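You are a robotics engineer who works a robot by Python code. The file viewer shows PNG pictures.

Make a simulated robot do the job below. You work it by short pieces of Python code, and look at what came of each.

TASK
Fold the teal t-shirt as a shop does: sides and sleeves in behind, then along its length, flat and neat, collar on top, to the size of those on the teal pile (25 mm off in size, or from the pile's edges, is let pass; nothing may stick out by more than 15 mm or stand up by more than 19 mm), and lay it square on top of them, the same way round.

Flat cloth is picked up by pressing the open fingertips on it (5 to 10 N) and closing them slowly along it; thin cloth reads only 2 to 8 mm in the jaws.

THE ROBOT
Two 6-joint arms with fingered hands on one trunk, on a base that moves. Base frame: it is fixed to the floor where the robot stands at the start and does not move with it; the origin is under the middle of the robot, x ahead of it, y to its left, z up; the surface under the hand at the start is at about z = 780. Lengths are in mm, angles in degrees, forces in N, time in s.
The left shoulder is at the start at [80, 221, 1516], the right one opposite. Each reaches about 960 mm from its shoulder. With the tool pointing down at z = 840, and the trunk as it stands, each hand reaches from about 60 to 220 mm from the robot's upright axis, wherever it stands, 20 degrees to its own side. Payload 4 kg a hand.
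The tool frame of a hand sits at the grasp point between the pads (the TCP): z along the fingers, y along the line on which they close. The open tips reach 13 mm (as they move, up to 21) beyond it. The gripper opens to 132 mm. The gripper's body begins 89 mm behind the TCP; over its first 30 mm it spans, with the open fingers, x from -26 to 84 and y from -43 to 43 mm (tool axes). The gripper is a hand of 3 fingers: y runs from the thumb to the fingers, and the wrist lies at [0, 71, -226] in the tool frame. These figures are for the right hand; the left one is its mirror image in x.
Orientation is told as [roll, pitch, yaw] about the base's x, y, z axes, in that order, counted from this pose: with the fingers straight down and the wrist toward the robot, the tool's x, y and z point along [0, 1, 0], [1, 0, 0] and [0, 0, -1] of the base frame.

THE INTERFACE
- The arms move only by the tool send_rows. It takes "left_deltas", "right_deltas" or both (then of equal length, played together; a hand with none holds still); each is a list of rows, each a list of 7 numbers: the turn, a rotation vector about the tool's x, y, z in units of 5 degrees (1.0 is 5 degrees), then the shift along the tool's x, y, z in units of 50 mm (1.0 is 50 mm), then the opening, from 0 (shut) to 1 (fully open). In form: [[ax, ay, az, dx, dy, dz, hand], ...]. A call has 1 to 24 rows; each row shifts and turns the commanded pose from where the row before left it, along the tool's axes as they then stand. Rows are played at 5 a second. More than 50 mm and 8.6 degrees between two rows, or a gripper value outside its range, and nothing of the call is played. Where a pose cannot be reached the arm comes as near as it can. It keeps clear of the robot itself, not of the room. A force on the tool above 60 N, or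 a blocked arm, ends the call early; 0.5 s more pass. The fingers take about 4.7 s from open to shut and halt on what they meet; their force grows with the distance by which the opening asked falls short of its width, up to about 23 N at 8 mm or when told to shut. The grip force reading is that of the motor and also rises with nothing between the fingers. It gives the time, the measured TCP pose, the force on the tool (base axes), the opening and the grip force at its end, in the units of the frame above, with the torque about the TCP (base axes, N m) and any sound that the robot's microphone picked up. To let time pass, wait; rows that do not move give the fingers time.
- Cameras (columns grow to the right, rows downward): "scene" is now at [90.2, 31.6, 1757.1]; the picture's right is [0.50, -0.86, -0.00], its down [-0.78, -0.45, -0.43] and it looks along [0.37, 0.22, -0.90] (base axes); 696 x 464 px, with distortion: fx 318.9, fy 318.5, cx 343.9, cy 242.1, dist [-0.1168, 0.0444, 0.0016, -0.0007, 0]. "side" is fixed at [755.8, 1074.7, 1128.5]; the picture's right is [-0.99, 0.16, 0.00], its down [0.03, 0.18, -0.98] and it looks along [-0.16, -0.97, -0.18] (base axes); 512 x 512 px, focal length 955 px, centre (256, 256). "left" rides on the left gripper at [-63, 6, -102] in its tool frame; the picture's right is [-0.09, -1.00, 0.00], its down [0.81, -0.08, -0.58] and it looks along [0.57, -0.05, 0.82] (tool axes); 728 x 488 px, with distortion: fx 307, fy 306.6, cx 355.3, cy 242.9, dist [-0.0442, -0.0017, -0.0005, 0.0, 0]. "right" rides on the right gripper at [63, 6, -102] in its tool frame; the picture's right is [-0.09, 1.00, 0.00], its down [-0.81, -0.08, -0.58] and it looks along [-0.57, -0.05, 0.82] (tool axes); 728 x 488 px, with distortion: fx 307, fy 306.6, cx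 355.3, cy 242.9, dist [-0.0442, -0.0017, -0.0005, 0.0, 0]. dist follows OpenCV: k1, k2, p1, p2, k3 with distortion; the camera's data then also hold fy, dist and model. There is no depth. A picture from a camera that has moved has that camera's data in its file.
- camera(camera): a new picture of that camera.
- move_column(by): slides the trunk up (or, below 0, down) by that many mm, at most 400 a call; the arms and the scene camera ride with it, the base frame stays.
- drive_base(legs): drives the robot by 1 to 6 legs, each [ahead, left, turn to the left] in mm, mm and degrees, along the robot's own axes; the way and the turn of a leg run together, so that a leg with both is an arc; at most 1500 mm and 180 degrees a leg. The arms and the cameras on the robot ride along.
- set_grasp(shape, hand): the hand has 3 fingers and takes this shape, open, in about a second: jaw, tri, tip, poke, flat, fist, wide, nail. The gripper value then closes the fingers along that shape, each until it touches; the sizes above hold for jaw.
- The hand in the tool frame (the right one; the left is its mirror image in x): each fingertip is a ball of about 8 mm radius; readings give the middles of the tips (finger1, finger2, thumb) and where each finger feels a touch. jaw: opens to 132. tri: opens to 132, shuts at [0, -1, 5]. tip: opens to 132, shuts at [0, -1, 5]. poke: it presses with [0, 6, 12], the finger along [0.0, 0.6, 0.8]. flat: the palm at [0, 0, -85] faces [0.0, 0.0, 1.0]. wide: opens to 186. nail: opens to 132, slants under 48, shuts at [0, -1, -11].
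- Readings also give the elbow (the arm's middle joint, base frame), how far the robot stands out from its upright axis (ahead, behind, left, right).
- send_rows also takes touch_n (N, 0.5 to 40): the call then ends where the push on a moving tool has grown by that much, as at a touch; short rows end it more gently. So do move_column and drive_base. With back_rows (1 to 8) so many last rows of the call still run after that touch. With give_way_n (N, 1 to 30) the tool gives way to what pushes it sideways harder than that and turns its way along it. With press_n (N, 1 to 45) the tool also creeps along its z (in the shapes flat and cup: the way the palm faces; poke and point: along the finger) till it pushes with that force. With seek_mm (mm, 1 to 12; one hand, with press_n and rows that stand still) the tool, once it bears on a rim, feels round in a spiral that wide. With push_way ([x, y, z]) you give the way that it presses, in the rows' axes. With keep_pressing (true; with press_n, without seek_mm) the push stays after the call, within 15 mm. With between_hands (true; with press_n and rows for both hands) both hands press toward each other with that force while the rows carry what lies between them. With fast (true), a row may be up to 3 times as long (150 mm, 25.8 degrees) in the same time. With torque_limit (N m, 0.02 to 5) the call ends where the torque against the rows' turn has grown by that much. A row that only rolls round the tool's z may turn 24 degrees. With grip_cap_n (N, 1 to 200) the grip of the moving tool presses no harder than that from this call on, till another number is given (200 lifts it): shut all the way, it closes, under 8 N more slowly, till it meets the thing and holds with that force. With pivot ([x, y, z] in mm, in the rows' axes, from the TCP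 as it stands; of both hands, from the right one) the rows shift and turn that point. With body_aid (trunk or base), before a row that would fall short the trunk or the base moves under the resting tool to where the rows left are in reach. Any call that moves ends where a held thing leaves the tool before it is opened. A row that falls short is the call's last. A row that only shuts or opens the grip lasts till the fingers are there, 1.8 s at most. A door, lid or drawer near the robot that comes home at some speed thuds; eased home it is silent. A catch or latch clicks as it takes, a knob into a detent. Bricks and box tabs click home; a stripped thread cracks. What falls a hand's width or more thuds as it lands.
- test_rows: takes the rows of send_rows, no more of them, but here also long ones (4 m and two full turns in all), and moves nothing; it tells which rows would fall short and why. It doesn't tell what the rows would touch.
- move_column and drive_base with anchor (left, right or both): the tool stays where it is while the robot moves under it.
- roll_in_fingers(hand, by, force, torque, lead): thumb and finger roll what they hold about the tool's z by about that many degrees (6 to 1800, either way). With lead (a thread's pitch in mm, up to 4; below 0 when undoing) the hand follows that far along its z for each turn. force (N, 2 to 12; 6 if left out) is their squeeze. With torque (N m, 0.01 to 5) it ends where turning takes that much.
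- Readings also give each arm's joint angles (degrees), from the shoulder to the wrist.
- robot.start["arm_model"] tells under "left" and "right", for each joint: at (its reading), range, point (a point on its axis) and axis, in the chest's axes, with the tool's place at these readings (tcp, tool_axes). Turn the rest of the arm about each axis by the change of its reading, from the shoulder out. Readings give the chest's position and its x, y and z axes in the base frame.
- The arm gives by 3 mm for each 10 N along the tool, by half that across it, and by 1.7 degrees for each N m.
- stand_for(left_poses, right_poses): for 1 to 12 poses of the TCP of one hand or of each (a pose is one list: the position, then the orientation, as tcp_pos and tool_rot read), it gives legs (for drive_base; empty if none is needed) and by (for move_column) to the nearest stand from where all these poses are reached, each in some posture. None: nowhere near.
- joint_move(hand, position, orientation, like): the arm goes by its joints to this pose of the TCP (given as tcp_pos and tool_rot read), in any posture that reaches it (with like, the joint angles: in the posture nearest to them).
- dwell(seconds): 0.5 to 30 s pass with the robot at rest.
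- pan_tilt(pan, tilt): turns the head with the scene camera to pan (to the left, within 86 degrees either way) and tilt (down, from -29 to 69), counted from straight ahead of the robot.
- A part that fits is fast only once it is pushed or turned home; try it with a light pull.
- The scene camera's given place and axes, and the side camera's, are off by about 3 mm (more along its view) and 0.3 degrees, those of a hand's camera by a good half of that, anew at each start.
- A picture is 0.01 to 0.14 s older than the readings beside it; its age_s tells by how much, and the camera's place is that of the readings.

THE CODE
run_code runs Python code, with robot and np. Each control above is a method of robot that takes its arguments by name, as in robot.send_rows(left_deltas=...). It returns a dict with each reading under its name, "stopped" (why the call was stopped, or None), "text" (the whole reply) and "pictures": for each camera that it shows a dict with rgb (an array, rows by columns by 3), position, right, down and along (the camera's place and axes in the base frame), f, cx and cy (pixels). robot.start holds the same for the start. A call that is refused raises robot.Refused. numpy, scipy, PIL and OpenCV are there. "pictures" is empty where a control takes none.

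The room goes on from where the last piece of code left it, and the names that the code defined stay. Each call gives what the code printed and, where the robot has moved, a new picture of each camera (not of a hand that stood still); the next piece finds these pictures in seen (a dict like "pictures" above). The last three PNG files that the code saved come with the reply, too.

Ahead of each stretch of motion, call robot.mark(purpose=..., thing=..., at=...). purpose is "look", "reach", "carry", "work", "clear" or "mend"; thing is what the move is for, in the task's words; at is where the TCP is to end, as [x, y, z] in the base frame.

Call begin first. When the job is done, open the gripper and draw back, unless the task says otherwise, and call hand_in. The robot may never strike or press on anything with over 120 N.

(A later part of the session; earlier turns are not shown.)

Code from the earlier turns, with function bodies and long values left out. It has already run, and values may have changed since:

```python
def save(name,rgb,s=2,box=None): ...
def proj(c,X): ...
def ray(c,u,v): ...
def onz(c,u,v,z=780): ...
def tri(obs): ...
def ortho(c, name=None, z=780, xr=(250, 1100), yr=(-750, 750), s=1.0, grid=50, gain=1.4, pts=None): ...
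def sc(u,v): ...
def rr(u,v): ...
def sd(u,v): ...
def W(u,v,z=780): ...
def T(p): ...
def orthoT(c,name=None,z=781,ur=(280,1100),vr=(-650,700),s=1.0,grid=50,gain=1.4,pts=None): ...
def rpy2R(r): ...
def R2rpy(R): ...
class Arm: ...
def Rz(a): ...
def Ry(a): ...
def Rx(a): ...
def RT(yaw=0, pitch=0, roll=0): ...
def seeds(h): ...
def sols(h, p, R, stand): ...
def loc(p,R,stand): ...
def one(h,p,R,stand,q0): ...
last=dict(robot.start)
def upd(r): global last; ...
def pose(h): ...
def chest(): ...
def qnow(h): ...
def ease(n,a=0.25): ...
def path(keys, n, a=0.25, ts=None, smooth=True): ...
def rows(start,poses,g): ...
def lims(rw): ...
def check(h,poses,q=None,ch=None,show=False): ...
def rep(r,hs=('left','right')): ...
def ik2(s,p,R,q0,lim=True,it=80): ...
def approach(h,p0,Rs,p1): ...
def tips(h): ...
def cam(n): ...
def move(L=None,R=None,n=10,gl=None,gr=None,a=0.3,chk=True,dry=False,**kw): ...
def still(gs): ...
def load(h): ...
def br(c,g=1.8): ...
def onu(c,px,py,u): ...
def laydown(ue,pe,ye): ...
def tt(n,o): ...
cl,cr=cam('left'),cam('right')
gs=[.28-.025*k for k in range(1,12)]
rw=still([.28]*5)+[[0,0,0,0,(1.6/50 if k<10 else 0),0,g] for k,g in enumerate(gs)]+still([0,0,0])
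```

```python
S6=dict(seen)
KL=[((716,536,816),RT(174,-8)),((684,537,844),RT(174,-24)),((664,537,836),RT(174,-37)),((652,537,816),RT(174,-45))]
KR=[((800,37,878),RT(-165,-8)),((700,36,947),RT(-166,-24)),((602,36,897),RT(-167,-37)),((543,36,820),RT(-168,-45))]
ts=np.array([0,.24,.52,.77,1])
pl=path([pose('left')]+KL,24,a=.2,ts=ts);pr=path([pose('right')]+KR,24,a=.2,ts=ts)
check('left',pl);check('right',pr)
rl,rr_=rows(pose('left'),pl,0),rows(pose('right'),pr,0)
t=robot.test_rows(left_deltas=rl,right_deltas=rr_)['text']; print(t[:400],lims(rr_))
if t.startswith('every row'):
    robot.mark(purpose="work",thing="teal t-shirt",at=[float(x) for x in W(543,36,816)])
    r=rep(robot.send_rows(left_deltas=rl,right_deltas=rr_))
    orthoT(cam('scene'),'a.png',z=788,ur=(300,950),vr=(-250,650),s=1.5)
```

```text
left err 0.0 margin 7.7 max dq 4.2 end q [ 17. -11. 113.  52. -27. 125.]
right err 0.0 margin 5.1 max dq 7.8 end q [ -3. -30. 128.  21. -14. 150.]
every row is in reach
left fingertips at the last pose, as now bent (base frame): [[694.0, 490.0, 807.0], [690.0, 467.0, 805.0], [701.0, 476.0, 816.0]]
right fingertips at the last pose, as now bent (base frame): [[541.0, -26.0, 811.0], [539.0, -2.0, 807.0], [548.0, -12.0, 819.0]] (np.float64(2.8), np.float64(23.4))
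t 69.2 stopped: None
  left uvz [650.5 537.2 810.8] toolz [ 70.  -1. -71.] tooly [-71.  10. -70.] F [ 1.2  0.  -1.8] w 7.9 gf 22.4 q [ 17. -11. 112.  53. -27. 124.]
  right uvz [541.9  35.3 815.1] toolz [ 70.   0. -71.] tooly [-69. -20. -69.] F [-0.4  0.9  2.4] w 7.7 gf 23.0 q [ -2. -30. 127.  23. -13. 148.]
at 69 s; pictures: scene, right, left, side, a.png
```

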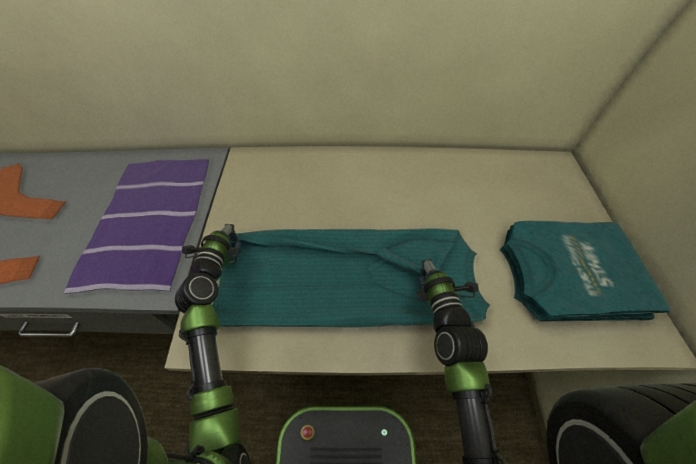

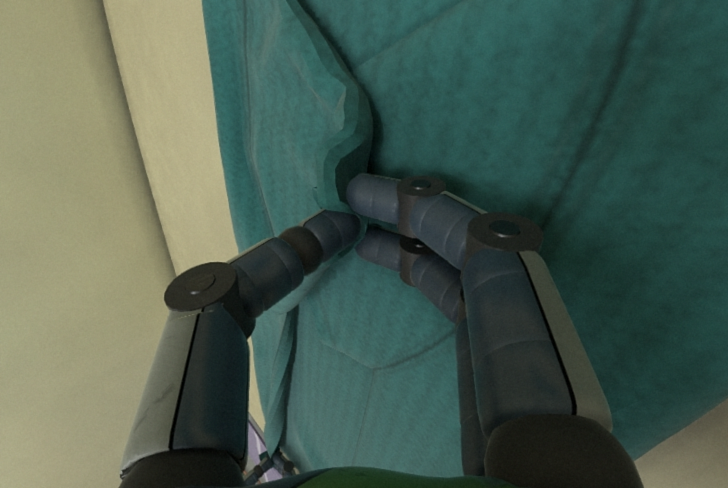

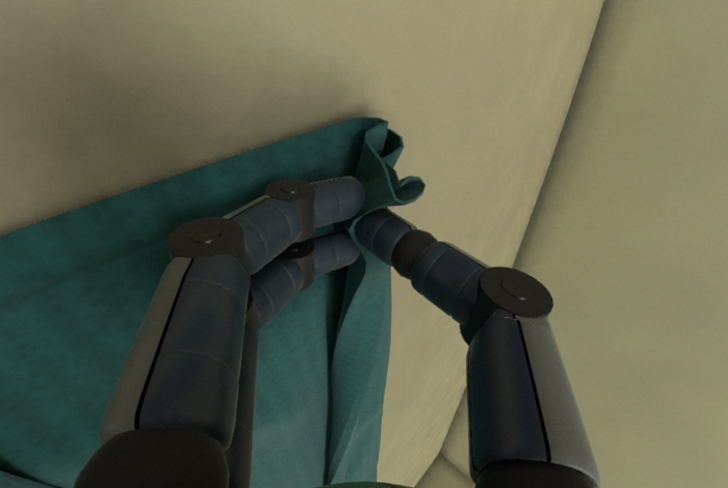

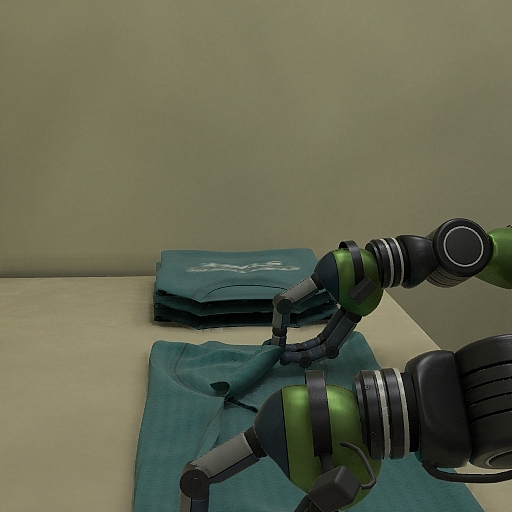

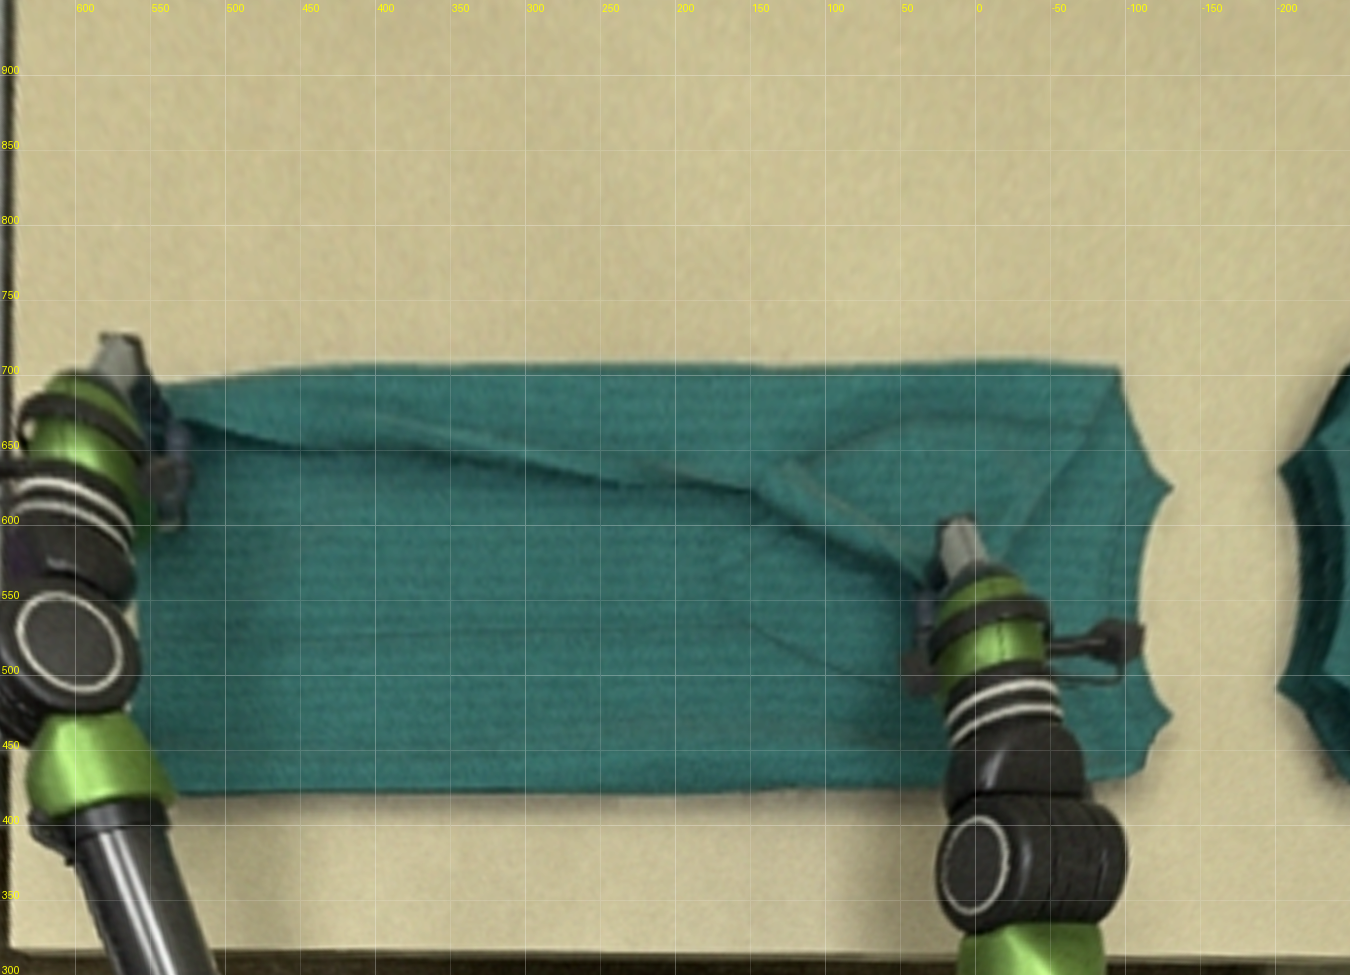

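```python
S7=dict(seen)
save('a.png',br(seen['side']),5,(120,310,400,512))
save('b.png',br(seen['scene'],2.2),5,(215,210,505,335))
sdc=seen['side']
for z in(785,792): print(z,[T(onz(sdc,*p,z)) for p in[(150,352),(146,400),(140,440),(133,500)]])
```

```text
785 [array([705. , -68.6, 785. ]), array([703. , 123.1, 785. ]), array([704.4, 243.3, 785. ]), array([704.3, 380.4, 785. ])]
792 [array([704., -44., 792.]), array([702.1, 143.8, 792. ]), array([703.4, 261.5, 792. ]), array([703.3, 395.8, 792. ])]
at 69 s; pictures: a.png, b.png
```

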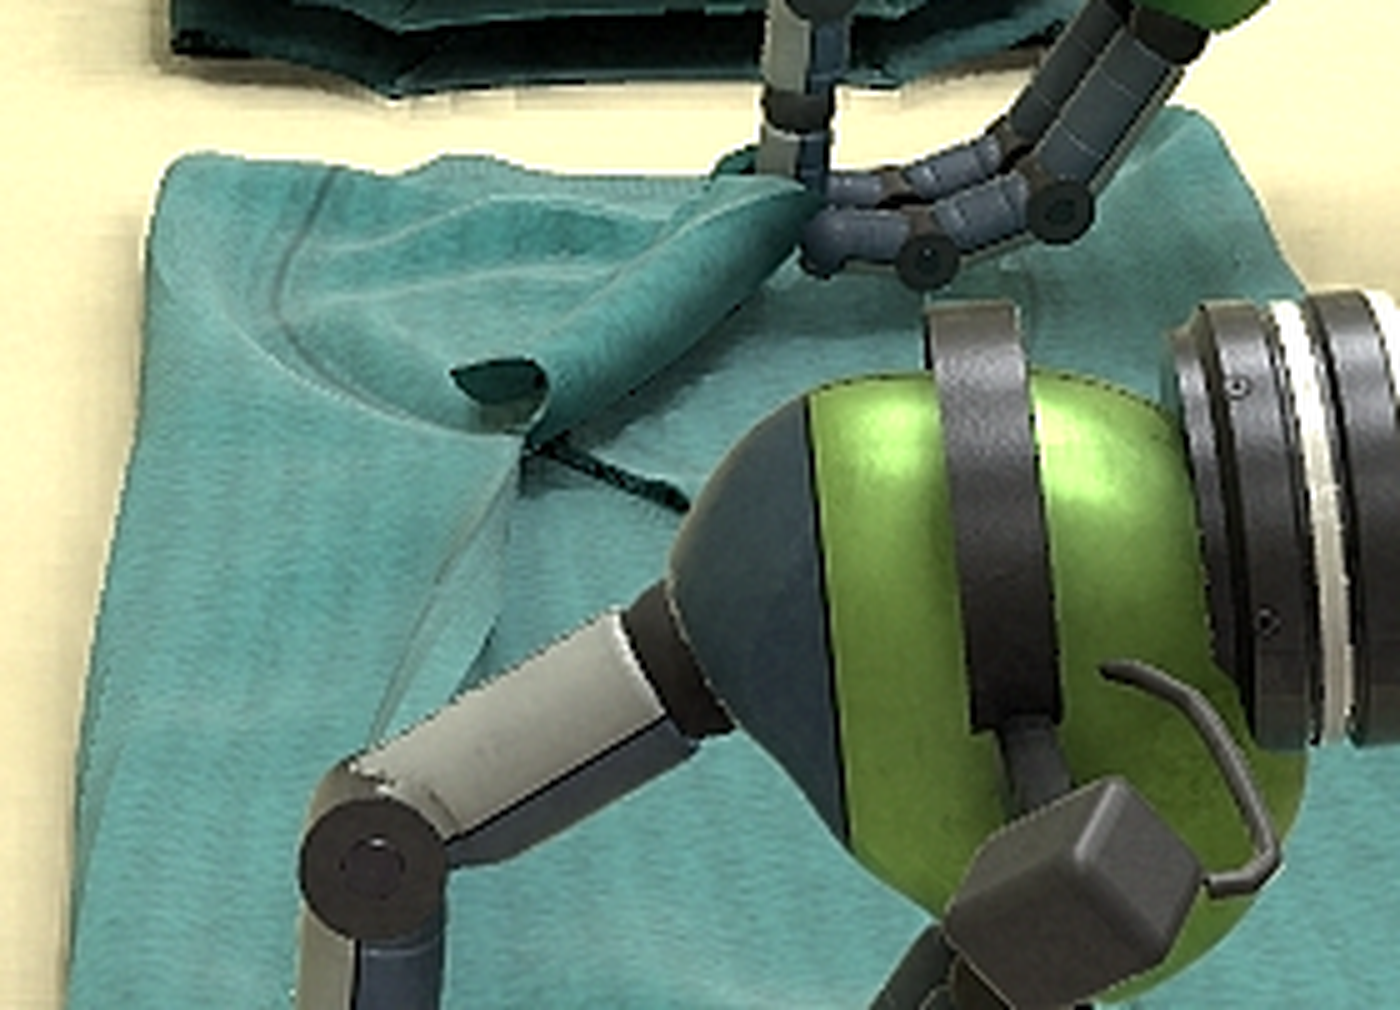

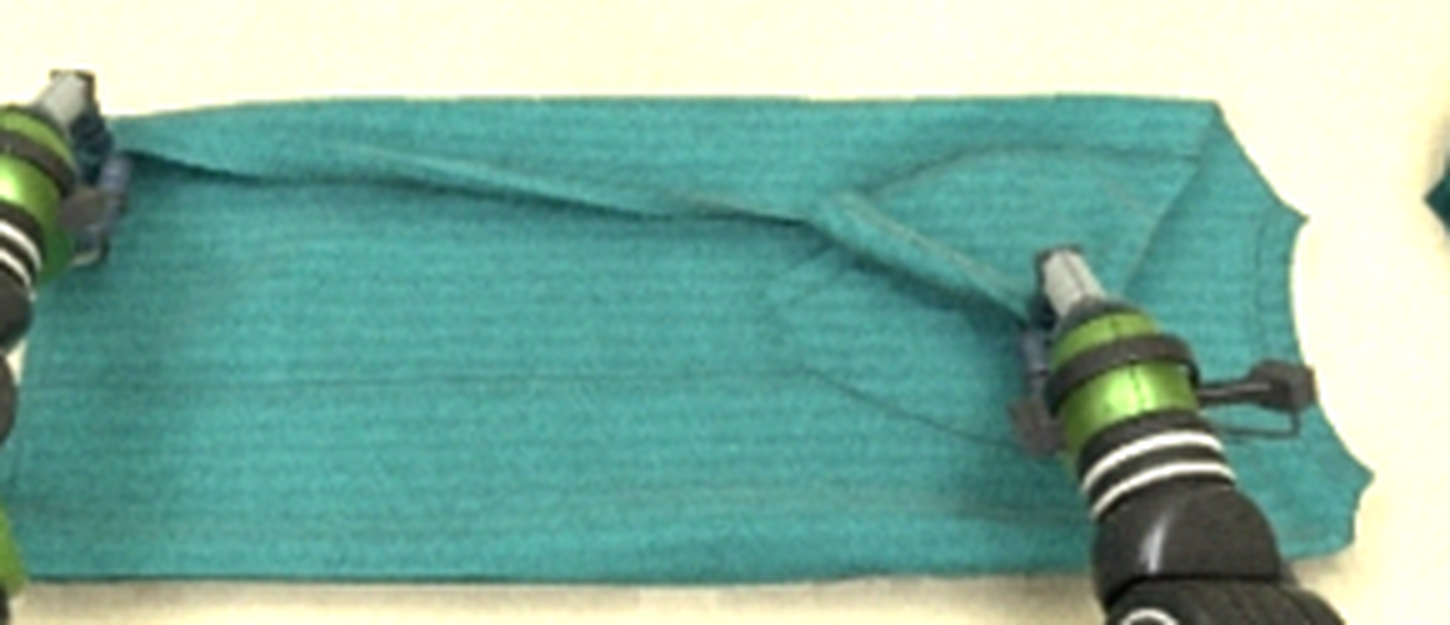

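```python
robot.mark(purpose="work",thing="teal t-shirt",at=[float(x) for x in W(515,38,813)])
move(L=[((632,536,809),RT(174,-45))],R=[((515,38,814),RT(-168,-42))],n=6,gl=0,gr=0)
orthoT(cam('scene'),'a.png',z=792,ur=(300,950),vr=(-250,650),s=1.5)
save('b.png',br(cam('side')),5,(120,310,400,512))
```

```text
left err 0.0 margin 32.8 max dq 0.6 end q [ 18. -14. 114.  55. -27. 122.]
  lims (np.float64(0.1), np.float64(4.0))
right err 0.0 margin 15.8 max dq 1.5 end q [ -4. -34. 130.  16. -16. 156.]
  lims (np.float64(0.6), np.float64(5.8))
t 71.1 stopped: None
  left uvz [631.6 535.8 809.8] toolz [ 70.   0. -71.] tooly [-71.  11. -70.] F [ 1.5 -0.3 -3.1] w 7.9 gf 22.9 q [ 18. -14. 114.  55. -27. 122.]
  right uvz [515.2  37.5 814.8] toolz [ 67.   0. -74.] tooly [-72. -21. -66.] F [-0.1  0.8  1.7] w 7.7 gf 23.0 q [ -3. -34. 130.  19. -15. 153.]
at 71 s; pictures: scene, right, left, side, a.png, b.png
```

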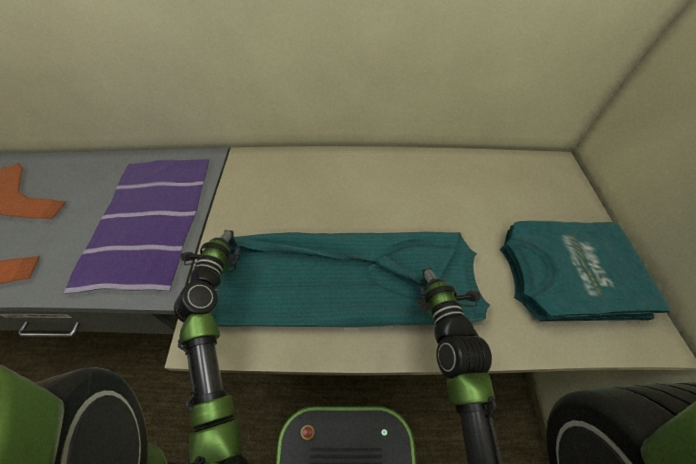

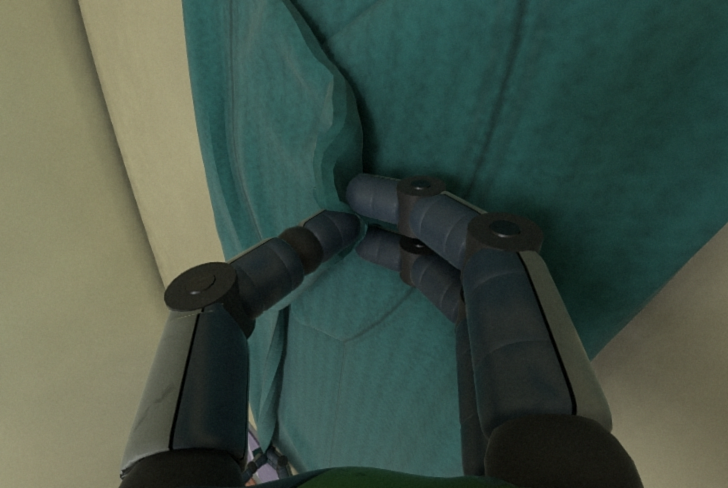

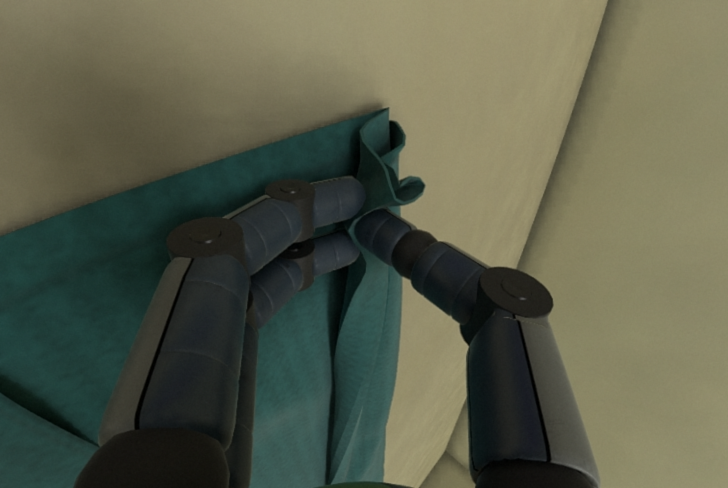

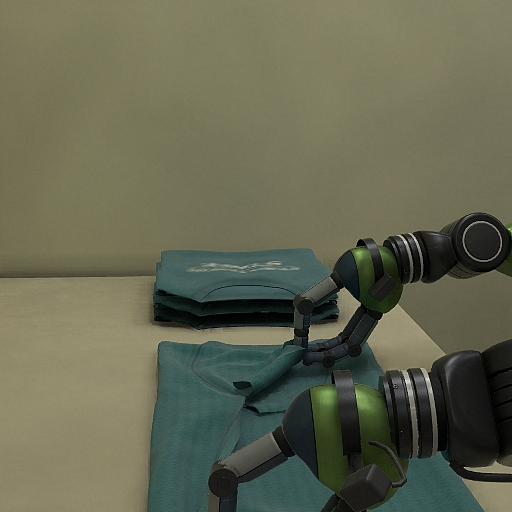

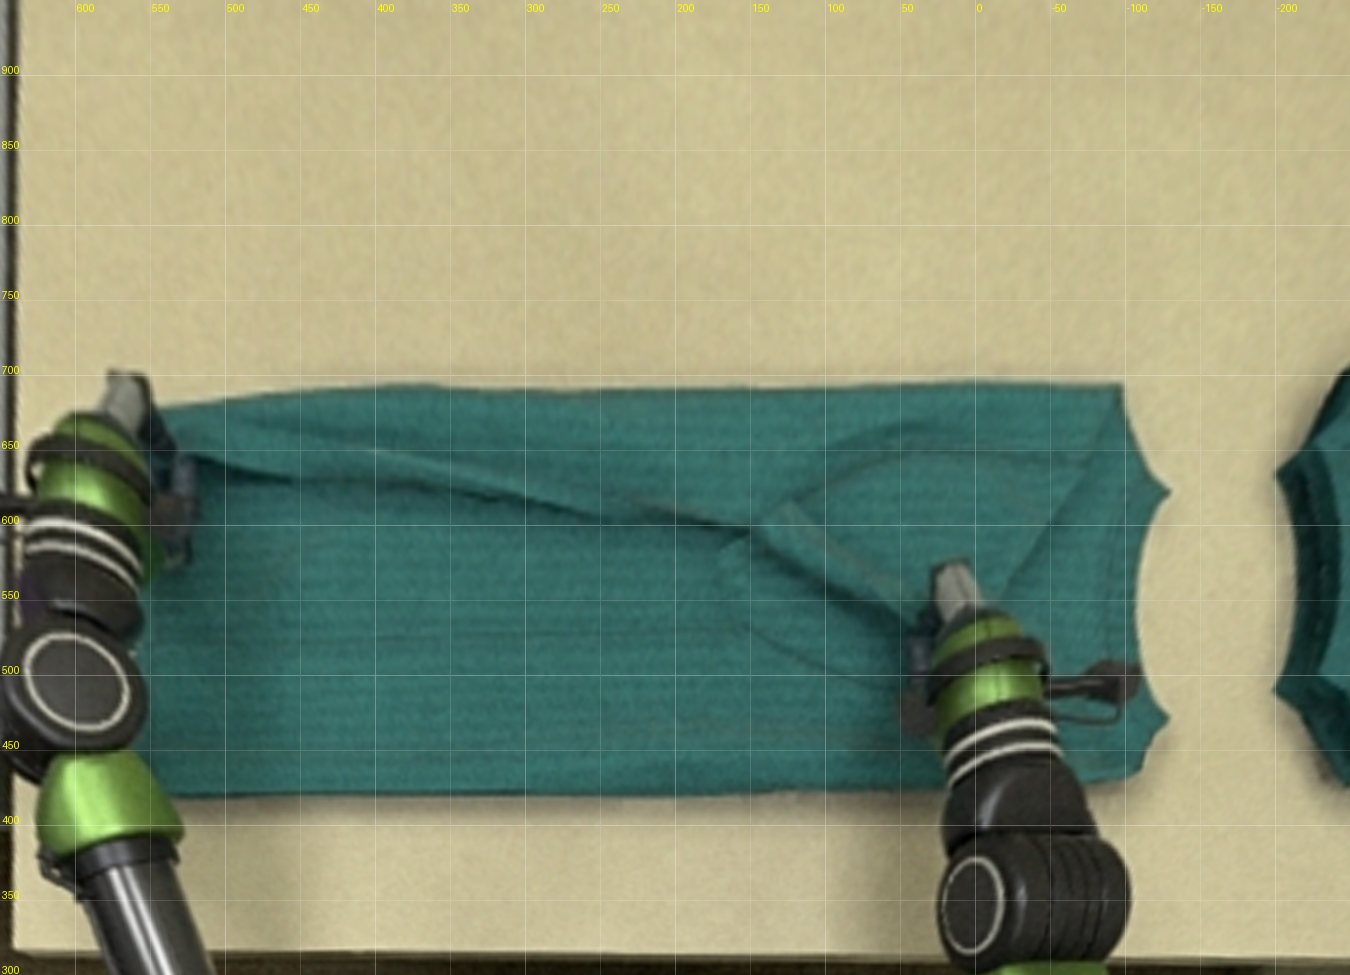

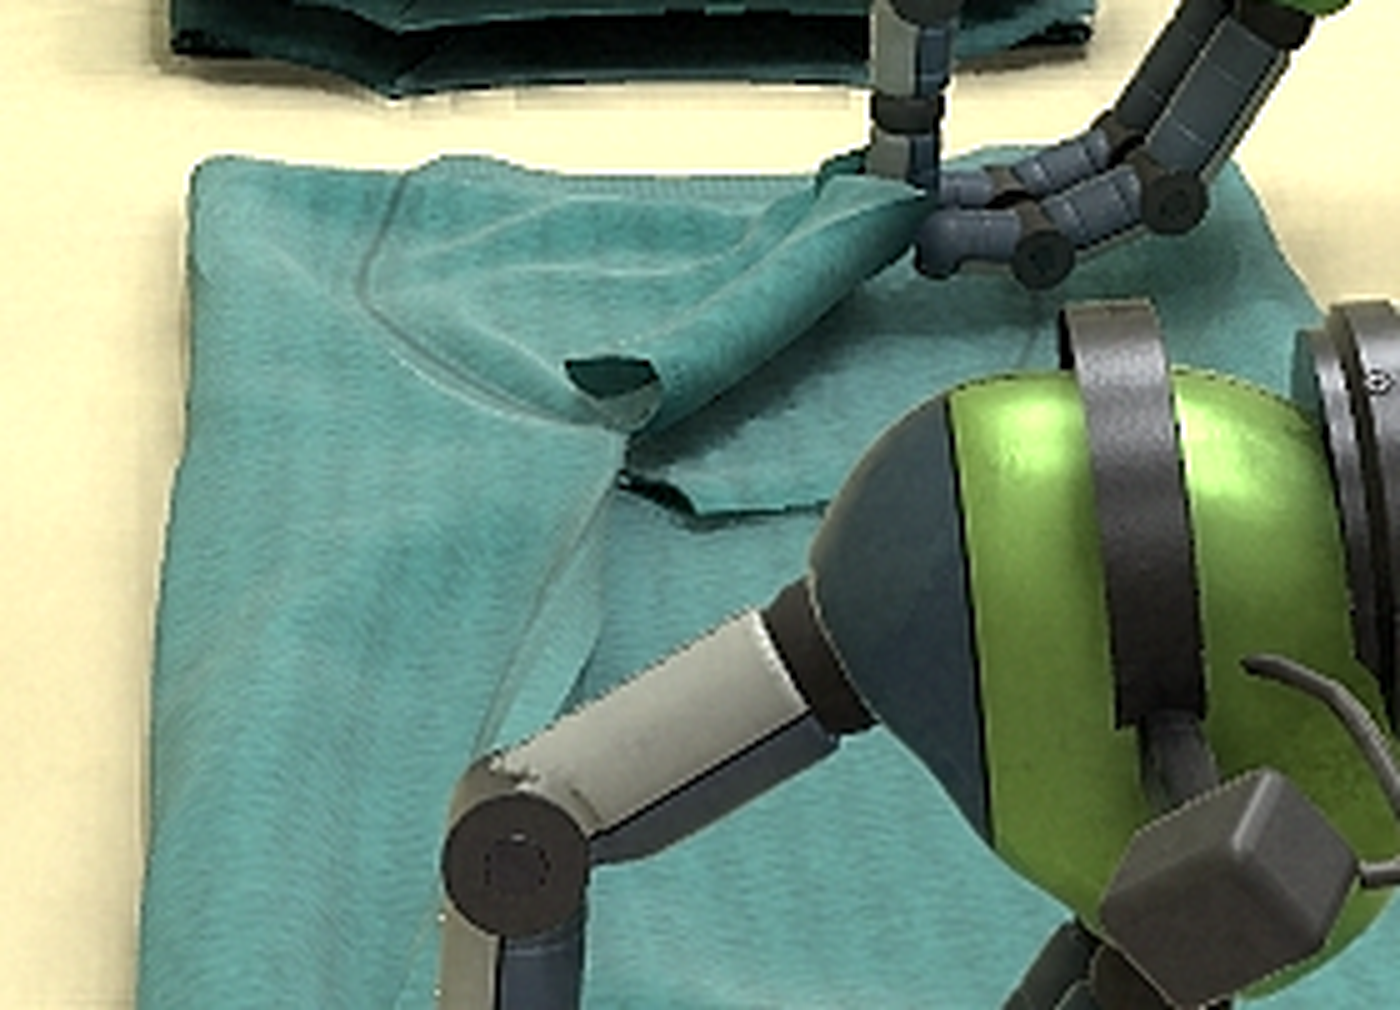

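```python
args={}
for h,yw in(('left',174),('right',-168)):
    p,R=pose(h)
    ps=[(p+np.array([-1.5,0,1.2])*k,R) for k in range(1,7)]
    ps+=path([ps[-1],(p+[-42,0,16],R),(p+[-62,0,42],RT(yw,-36)),(p+[-60,0,78],RT(yw,-28))],10,a=.25)
    check(h,ps)
    args[h+'_deltas']=rows((p,R),ps,[.10,.14,.18,.22,.26,.30]+[.30]*10)
t=robot.test_rows(**args)['text'];print(t[:300])
if t.startswith('every row'):
    robot.mark(purpose="clear",thing="teal t-shirt",at=[float(x) for x in W(455,38,892)])
    r=rep(robot.send_rows(**args))
    orthoT(cam('scene'),'a.png',z=792,ur=(300,950),vr=(-250,650),s=1.5)
    save('b.png',br(cam('side')),4,(120,290,470,512))
```

```text
left err 0.0 margin 12.1 max dq 7.1 end q [ 19. -11. 135.  25. -61. 155.]
right err 24.5 margin 0.0 max dq 6.8 end q [ -4. -34. 147.   6. -44. 168.]
right hand would fall short: row 14, 15, 16 (row 14: joint 3 at its end (1 is at the shoulder); short by 11.0 mm and 2.0 degrees; the last pose is in reach with the trunk moved by 50.0 mm; with body_aid the robot looks for a place from which the rows are in reach)
left fingertips at the last pose, a
at 71 s; pictures: scene, side
```

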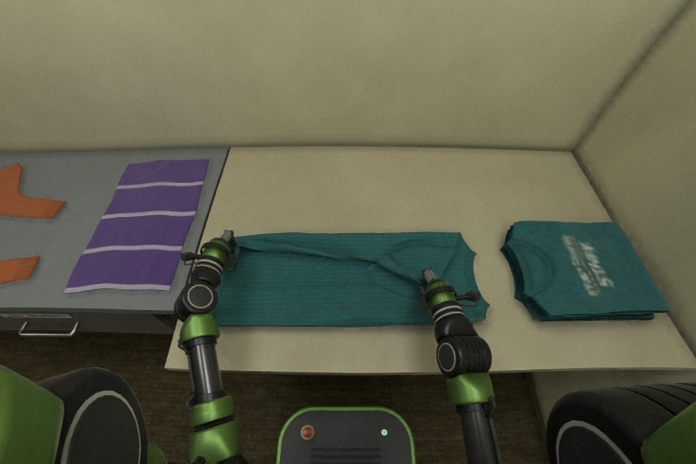

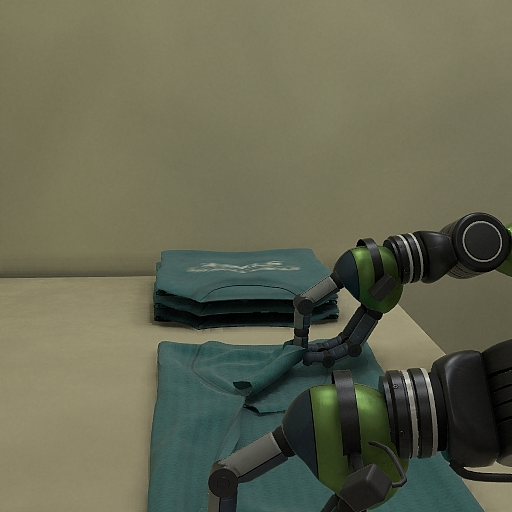

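```python
args={}
for h,yw in(('left',174),('right',-168)):
    p,R=pose(h)
    ps=[(p+np.array([-1.5,0,1.2])*k,R) for k in range(1,7)]
    if h=='left': ps+=path([ps[-1],(p+[-42,0,16],R),(p+[-62,0,42],RT(yw,-38)),(p+[-60,0,72],RT(yw,-32))],10,a=.25)
    else: ps+=path([ps[-1],(p+[-36,0,14],R),(p+[-50,-6,32],RT(yw,-39)),(p+[-45,-25,50],RT(yw,-37))],10,a=.25)
    check(h,ps)
    args[h+'_deltas']=rows((p,R),ps,[.10,.14,.18,.22,.26,.30]+[.30]*10)
t=robot.test_rows(**args)['text'];print(t[:300])
if t.startswith('every row'):
    robot.mark(purpose="clear",thing="teal t-shirt",at=[float(x) for x in W(470,13,865)])
    r=rep(robot.send_rows(**args))
    orthoT(cam('scene'),'a.png',z=792,ur=(300,950),vr=(-250,650),s=1.5)
    save('b.png',br(cam('side')),4,(120,290,470,512))
```

```text
left err 0.0 margin 12.8 max dq 6.1 end q [ 20. -14. 134.  28. -54. 151.]
right err 0.0 margin 3.2 max dq 4.3 end q [  6. -39. 144.  27. -32. 146.]
every row is in reach
left fingertips at the last pose, as now bent (base frame): [[615.0, 496.0, 876.0], [611.0, 472.0, 876.0], [623.0, 482.0, 884.0]]
right fingertips at the last pose, as now bent (base frame): [[467.0, -41.0, 860.0], [465.0, -18.0, 856.0], [475.0, -28.0, 867.0]]
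t 74.7 stopped: None
  left uvz [571.5 535.5 881.9] toolz [ 53.   1. -85.] tooly [-84.  10. -53.] F [ 1.3  0.5 -2.5] w 38.9 gf 0.1 q [ 20. -14. 134.  28. -53. 151.]
  right uvz [470.2  13.1 864.5] toolz [ 60.  -0. -80.] tooly [-78. -21. -59.] F [-0.5  1.2  1.6] w 39.6 gf 0.0 q [  6. -39. 144.  28. -31. 145.]
at 75 s; pictures: scene, right, left, side, a.png, b.png
```

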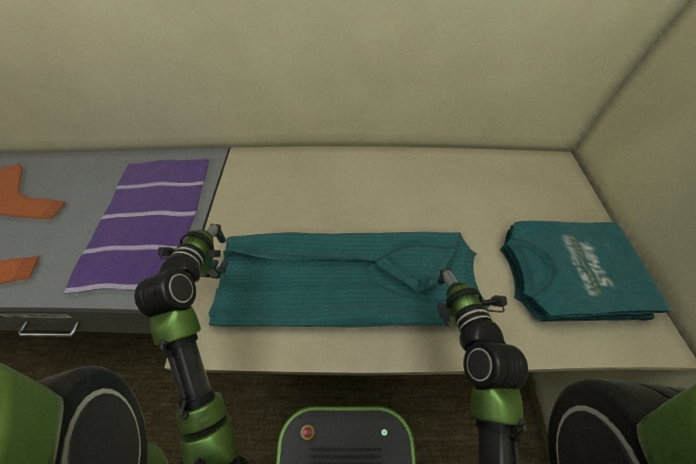

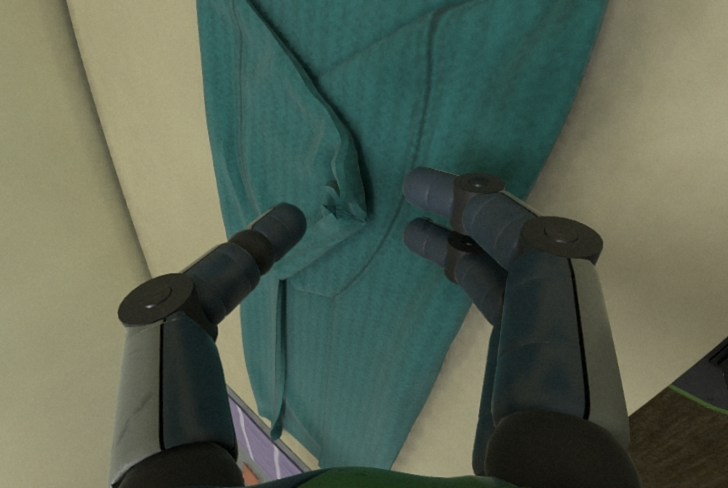

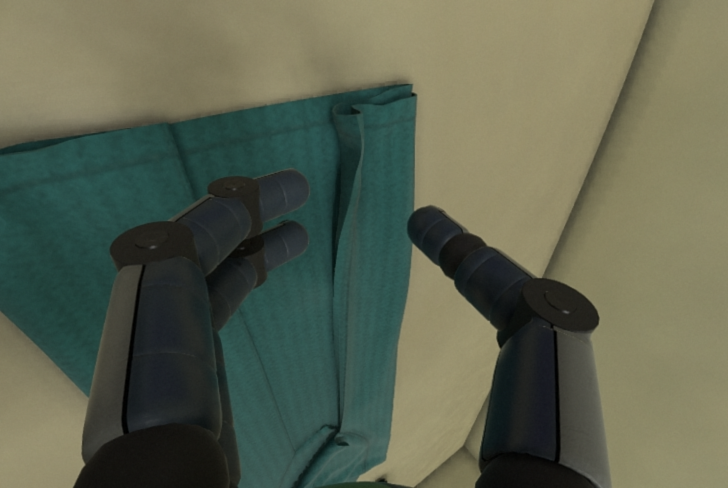

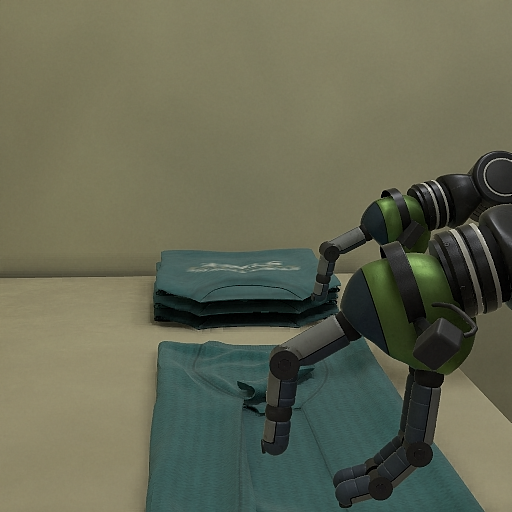

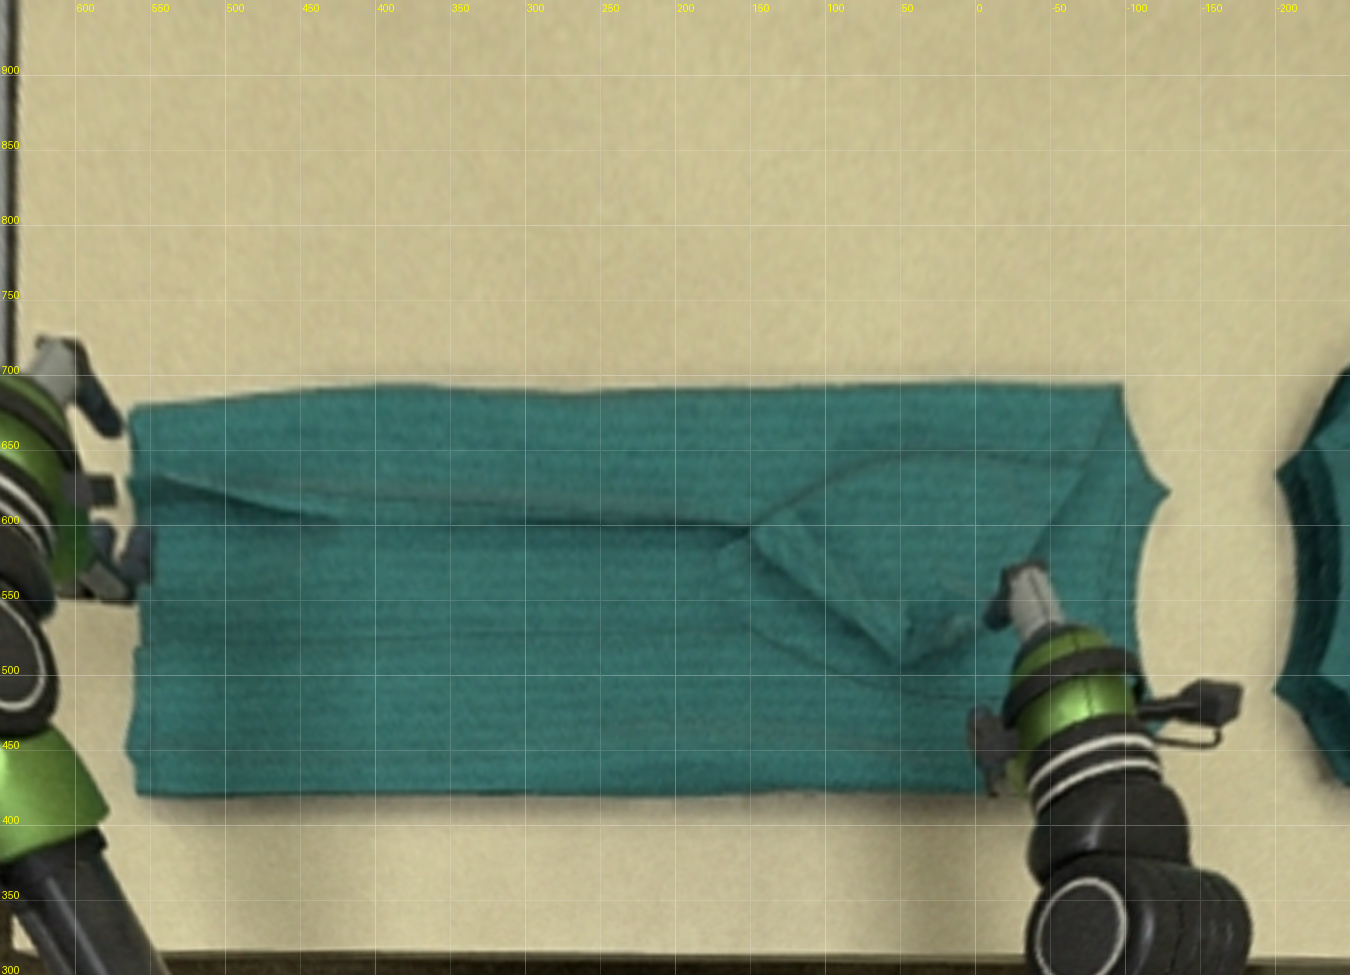

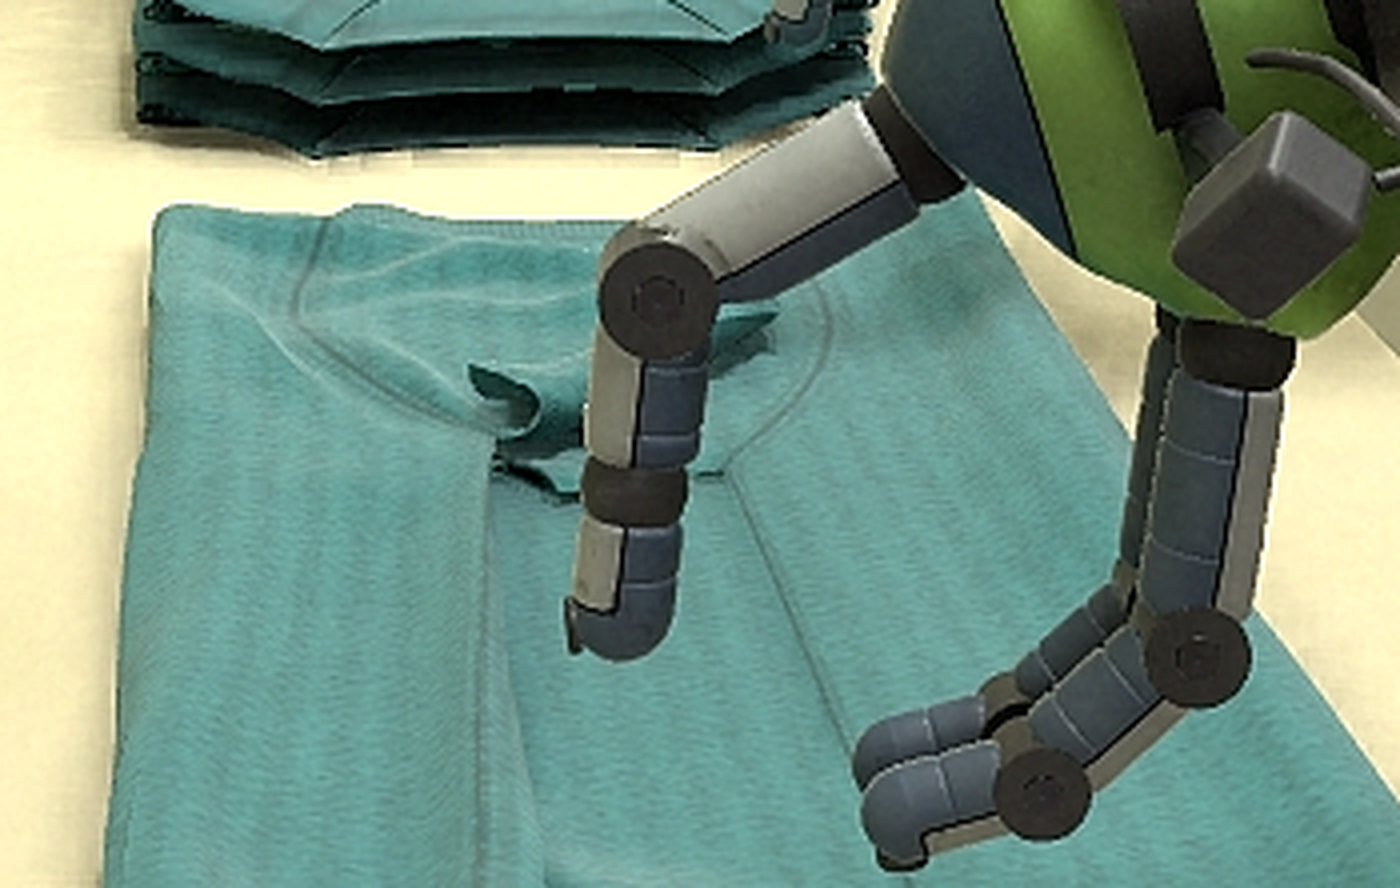

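```python
S8=dict(seen)
save('a.png',br(seen['left'],2),3,(220,60,520,488))
save('b.png',br(seen['right'],2),3,(180,0,500,460))
save('c.png',br(seen['scene'],2.2),5,(205,215,505,335))
```

```text
at 75 s; pictures: a.png, b.png, c.png
```

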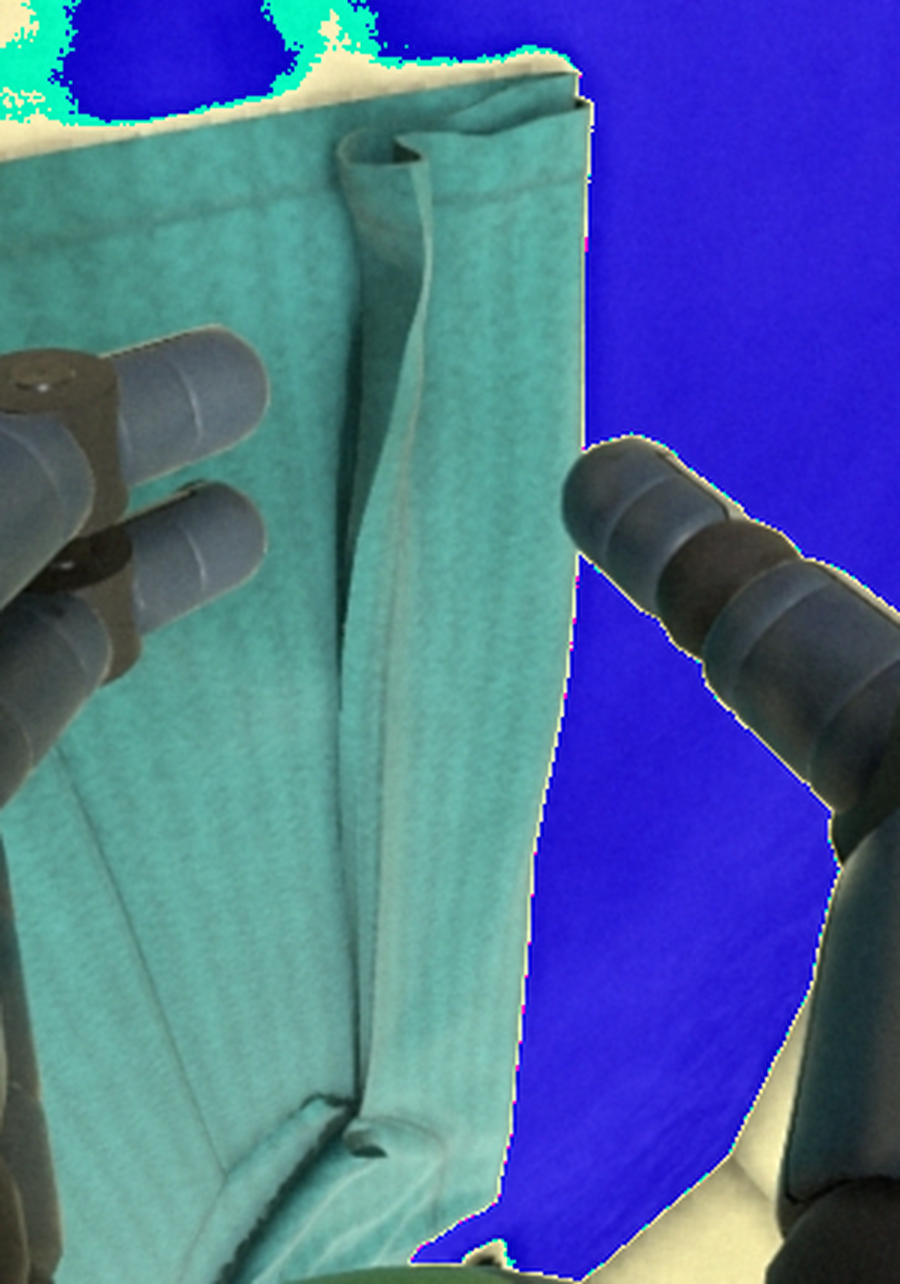

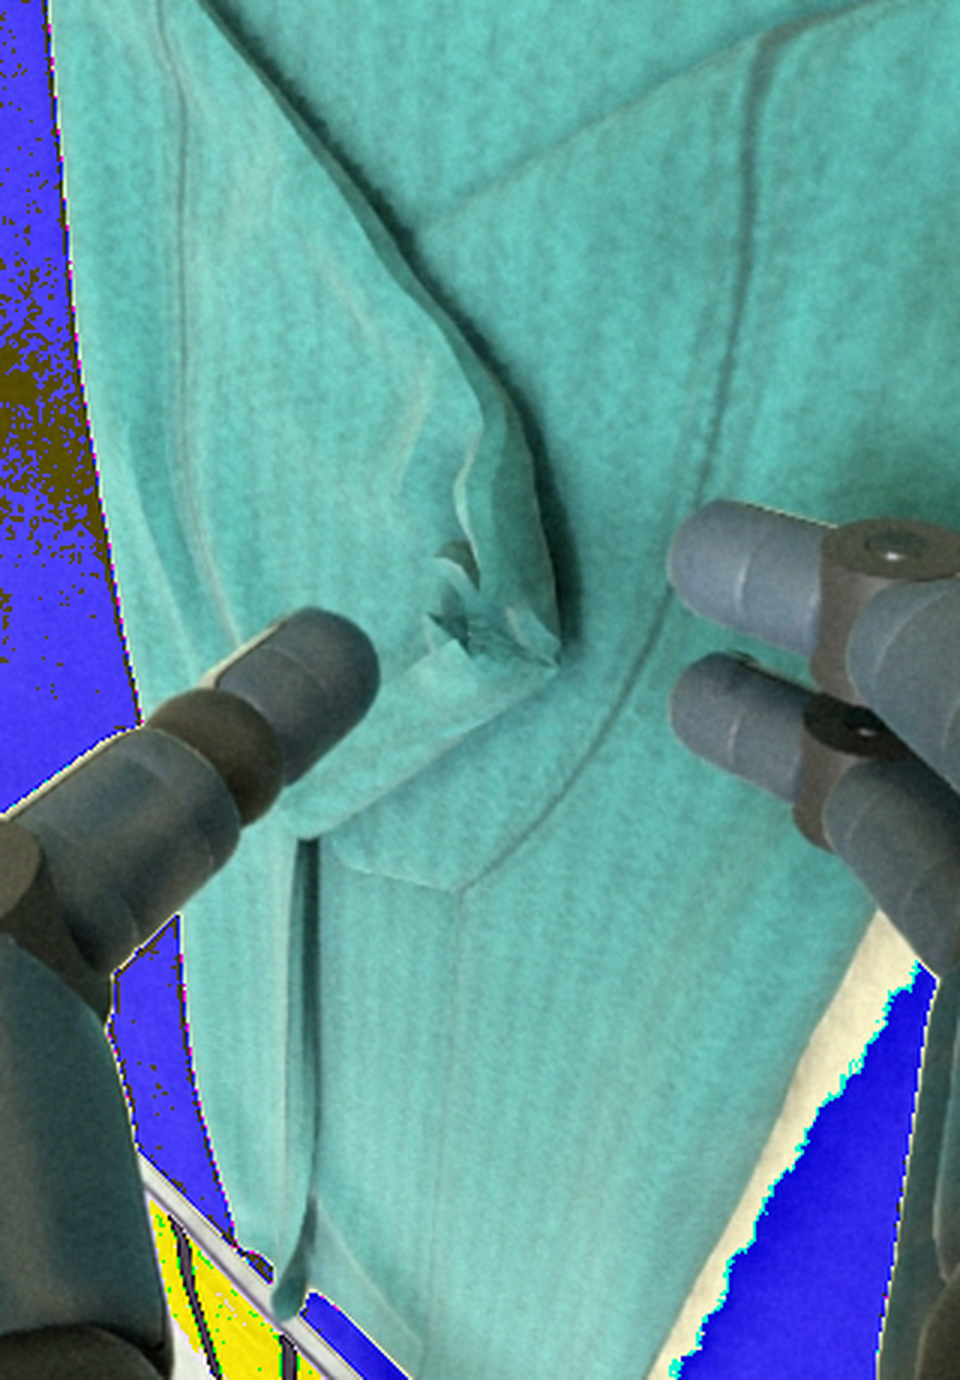

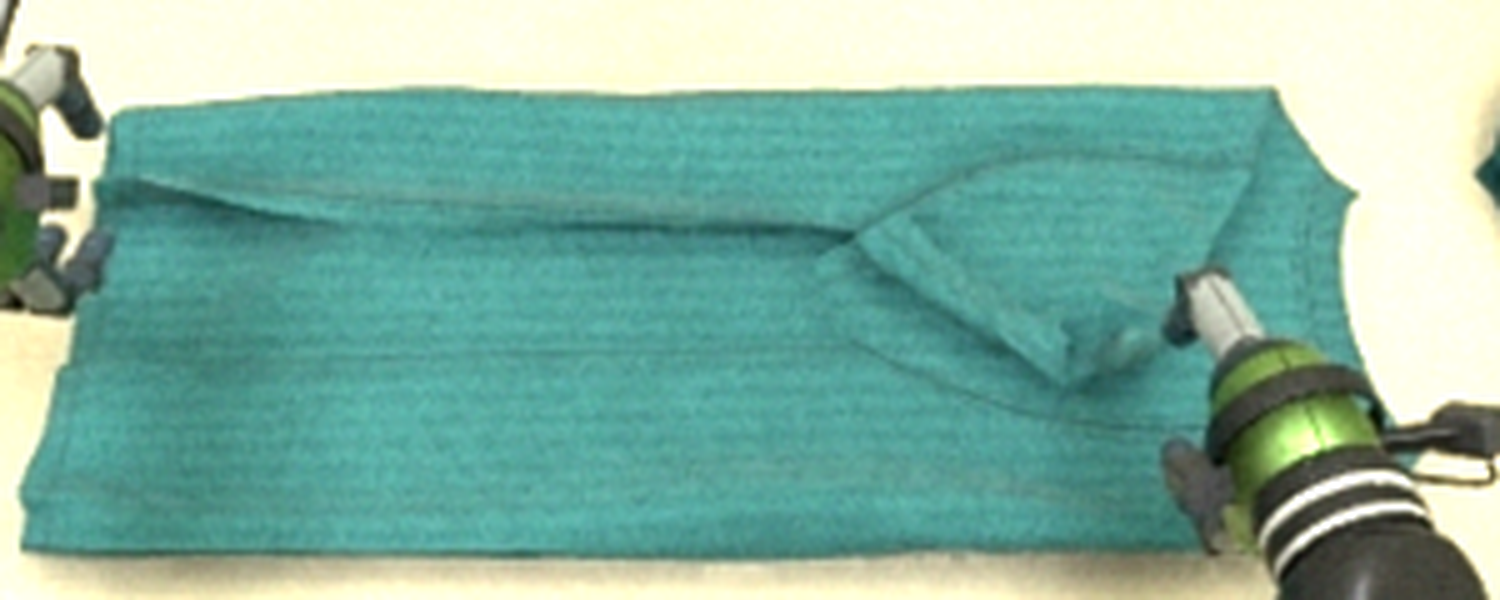

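```python
def br(c,g=1.8): return np.clip(c['rgb'].astype(float)*g,0,255).astype(np.uint8)
c,sdc,rc,lc=S8['scene'],S8['side'],S8['right'],S8['left']
tt('cuff free corner',[(sdc,237.3,381.3),(lc,348,443),(c,386,257.4)])
tt('sleeve end',[(sdc,314,368),(rc,365.5,220.5),(c,418.5,292.5)])
tt('tip crumple',[(rc,323,204),(c,417.5,280.5)])
tt('armpit',[(sdc,243.5,399.5),(lc,341,429),(c,376,262)])
tt('hem tab top',[(lc,361,113),(c,225.5,250.5),(rc,274,433)])
tt('hem tab top2',[(lc,363,150),(c,236,250.5)])
tt('hem fold corner',[(lc,416,94),(c,228,238)])
for h in('left','right'): print(h,last[h+'_fingertips'])
```

```text
cuff free corner [603.2 123.2 803.6] [array([-0.9,  0.4]), array([-1. ,  0.8]), array([-0.1, -0.3])]
sleeve end [505.   51.3 797.4] [array([ 1.5, -1.8]), array([ 2.1, -5.1]), array([-1.5, -0.6])]
tip crumple [531.2  49.3 811.1] [array([1.6, 0.7]), array([ 0.1, -0.4])]
armpit [598.2 148.9 791.1] [array([-1.1,  0.4]), array([-2.2,  0.9]), array([-0.1, -0.9])]
hem tab top [624.6 556.2 800.3] [array([-3.7,  0.1]), array([-0.3,  0.4]), array([-1.8, -0.6])]
hem tab top2 [632.2 529.7 793.1] [array([-2. ,  0.1]), array([-0. , -0.5])]
hem fold corner [674.6 561.4 793.7] [array([-3.3,  0.9]), array([-0.3, -0.8])]
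left [[-11.5, 28.1, 4.9], [11.9, 28.3, 5.0], [-0.3, -29.2, 4.2]]
right [[11.4, 27.8, 5.1], [-11.9, 28.2, 5.1], [0.0, -28.9, 4.2]]
at 75 s; pictures: none, as the robot has not moved
```

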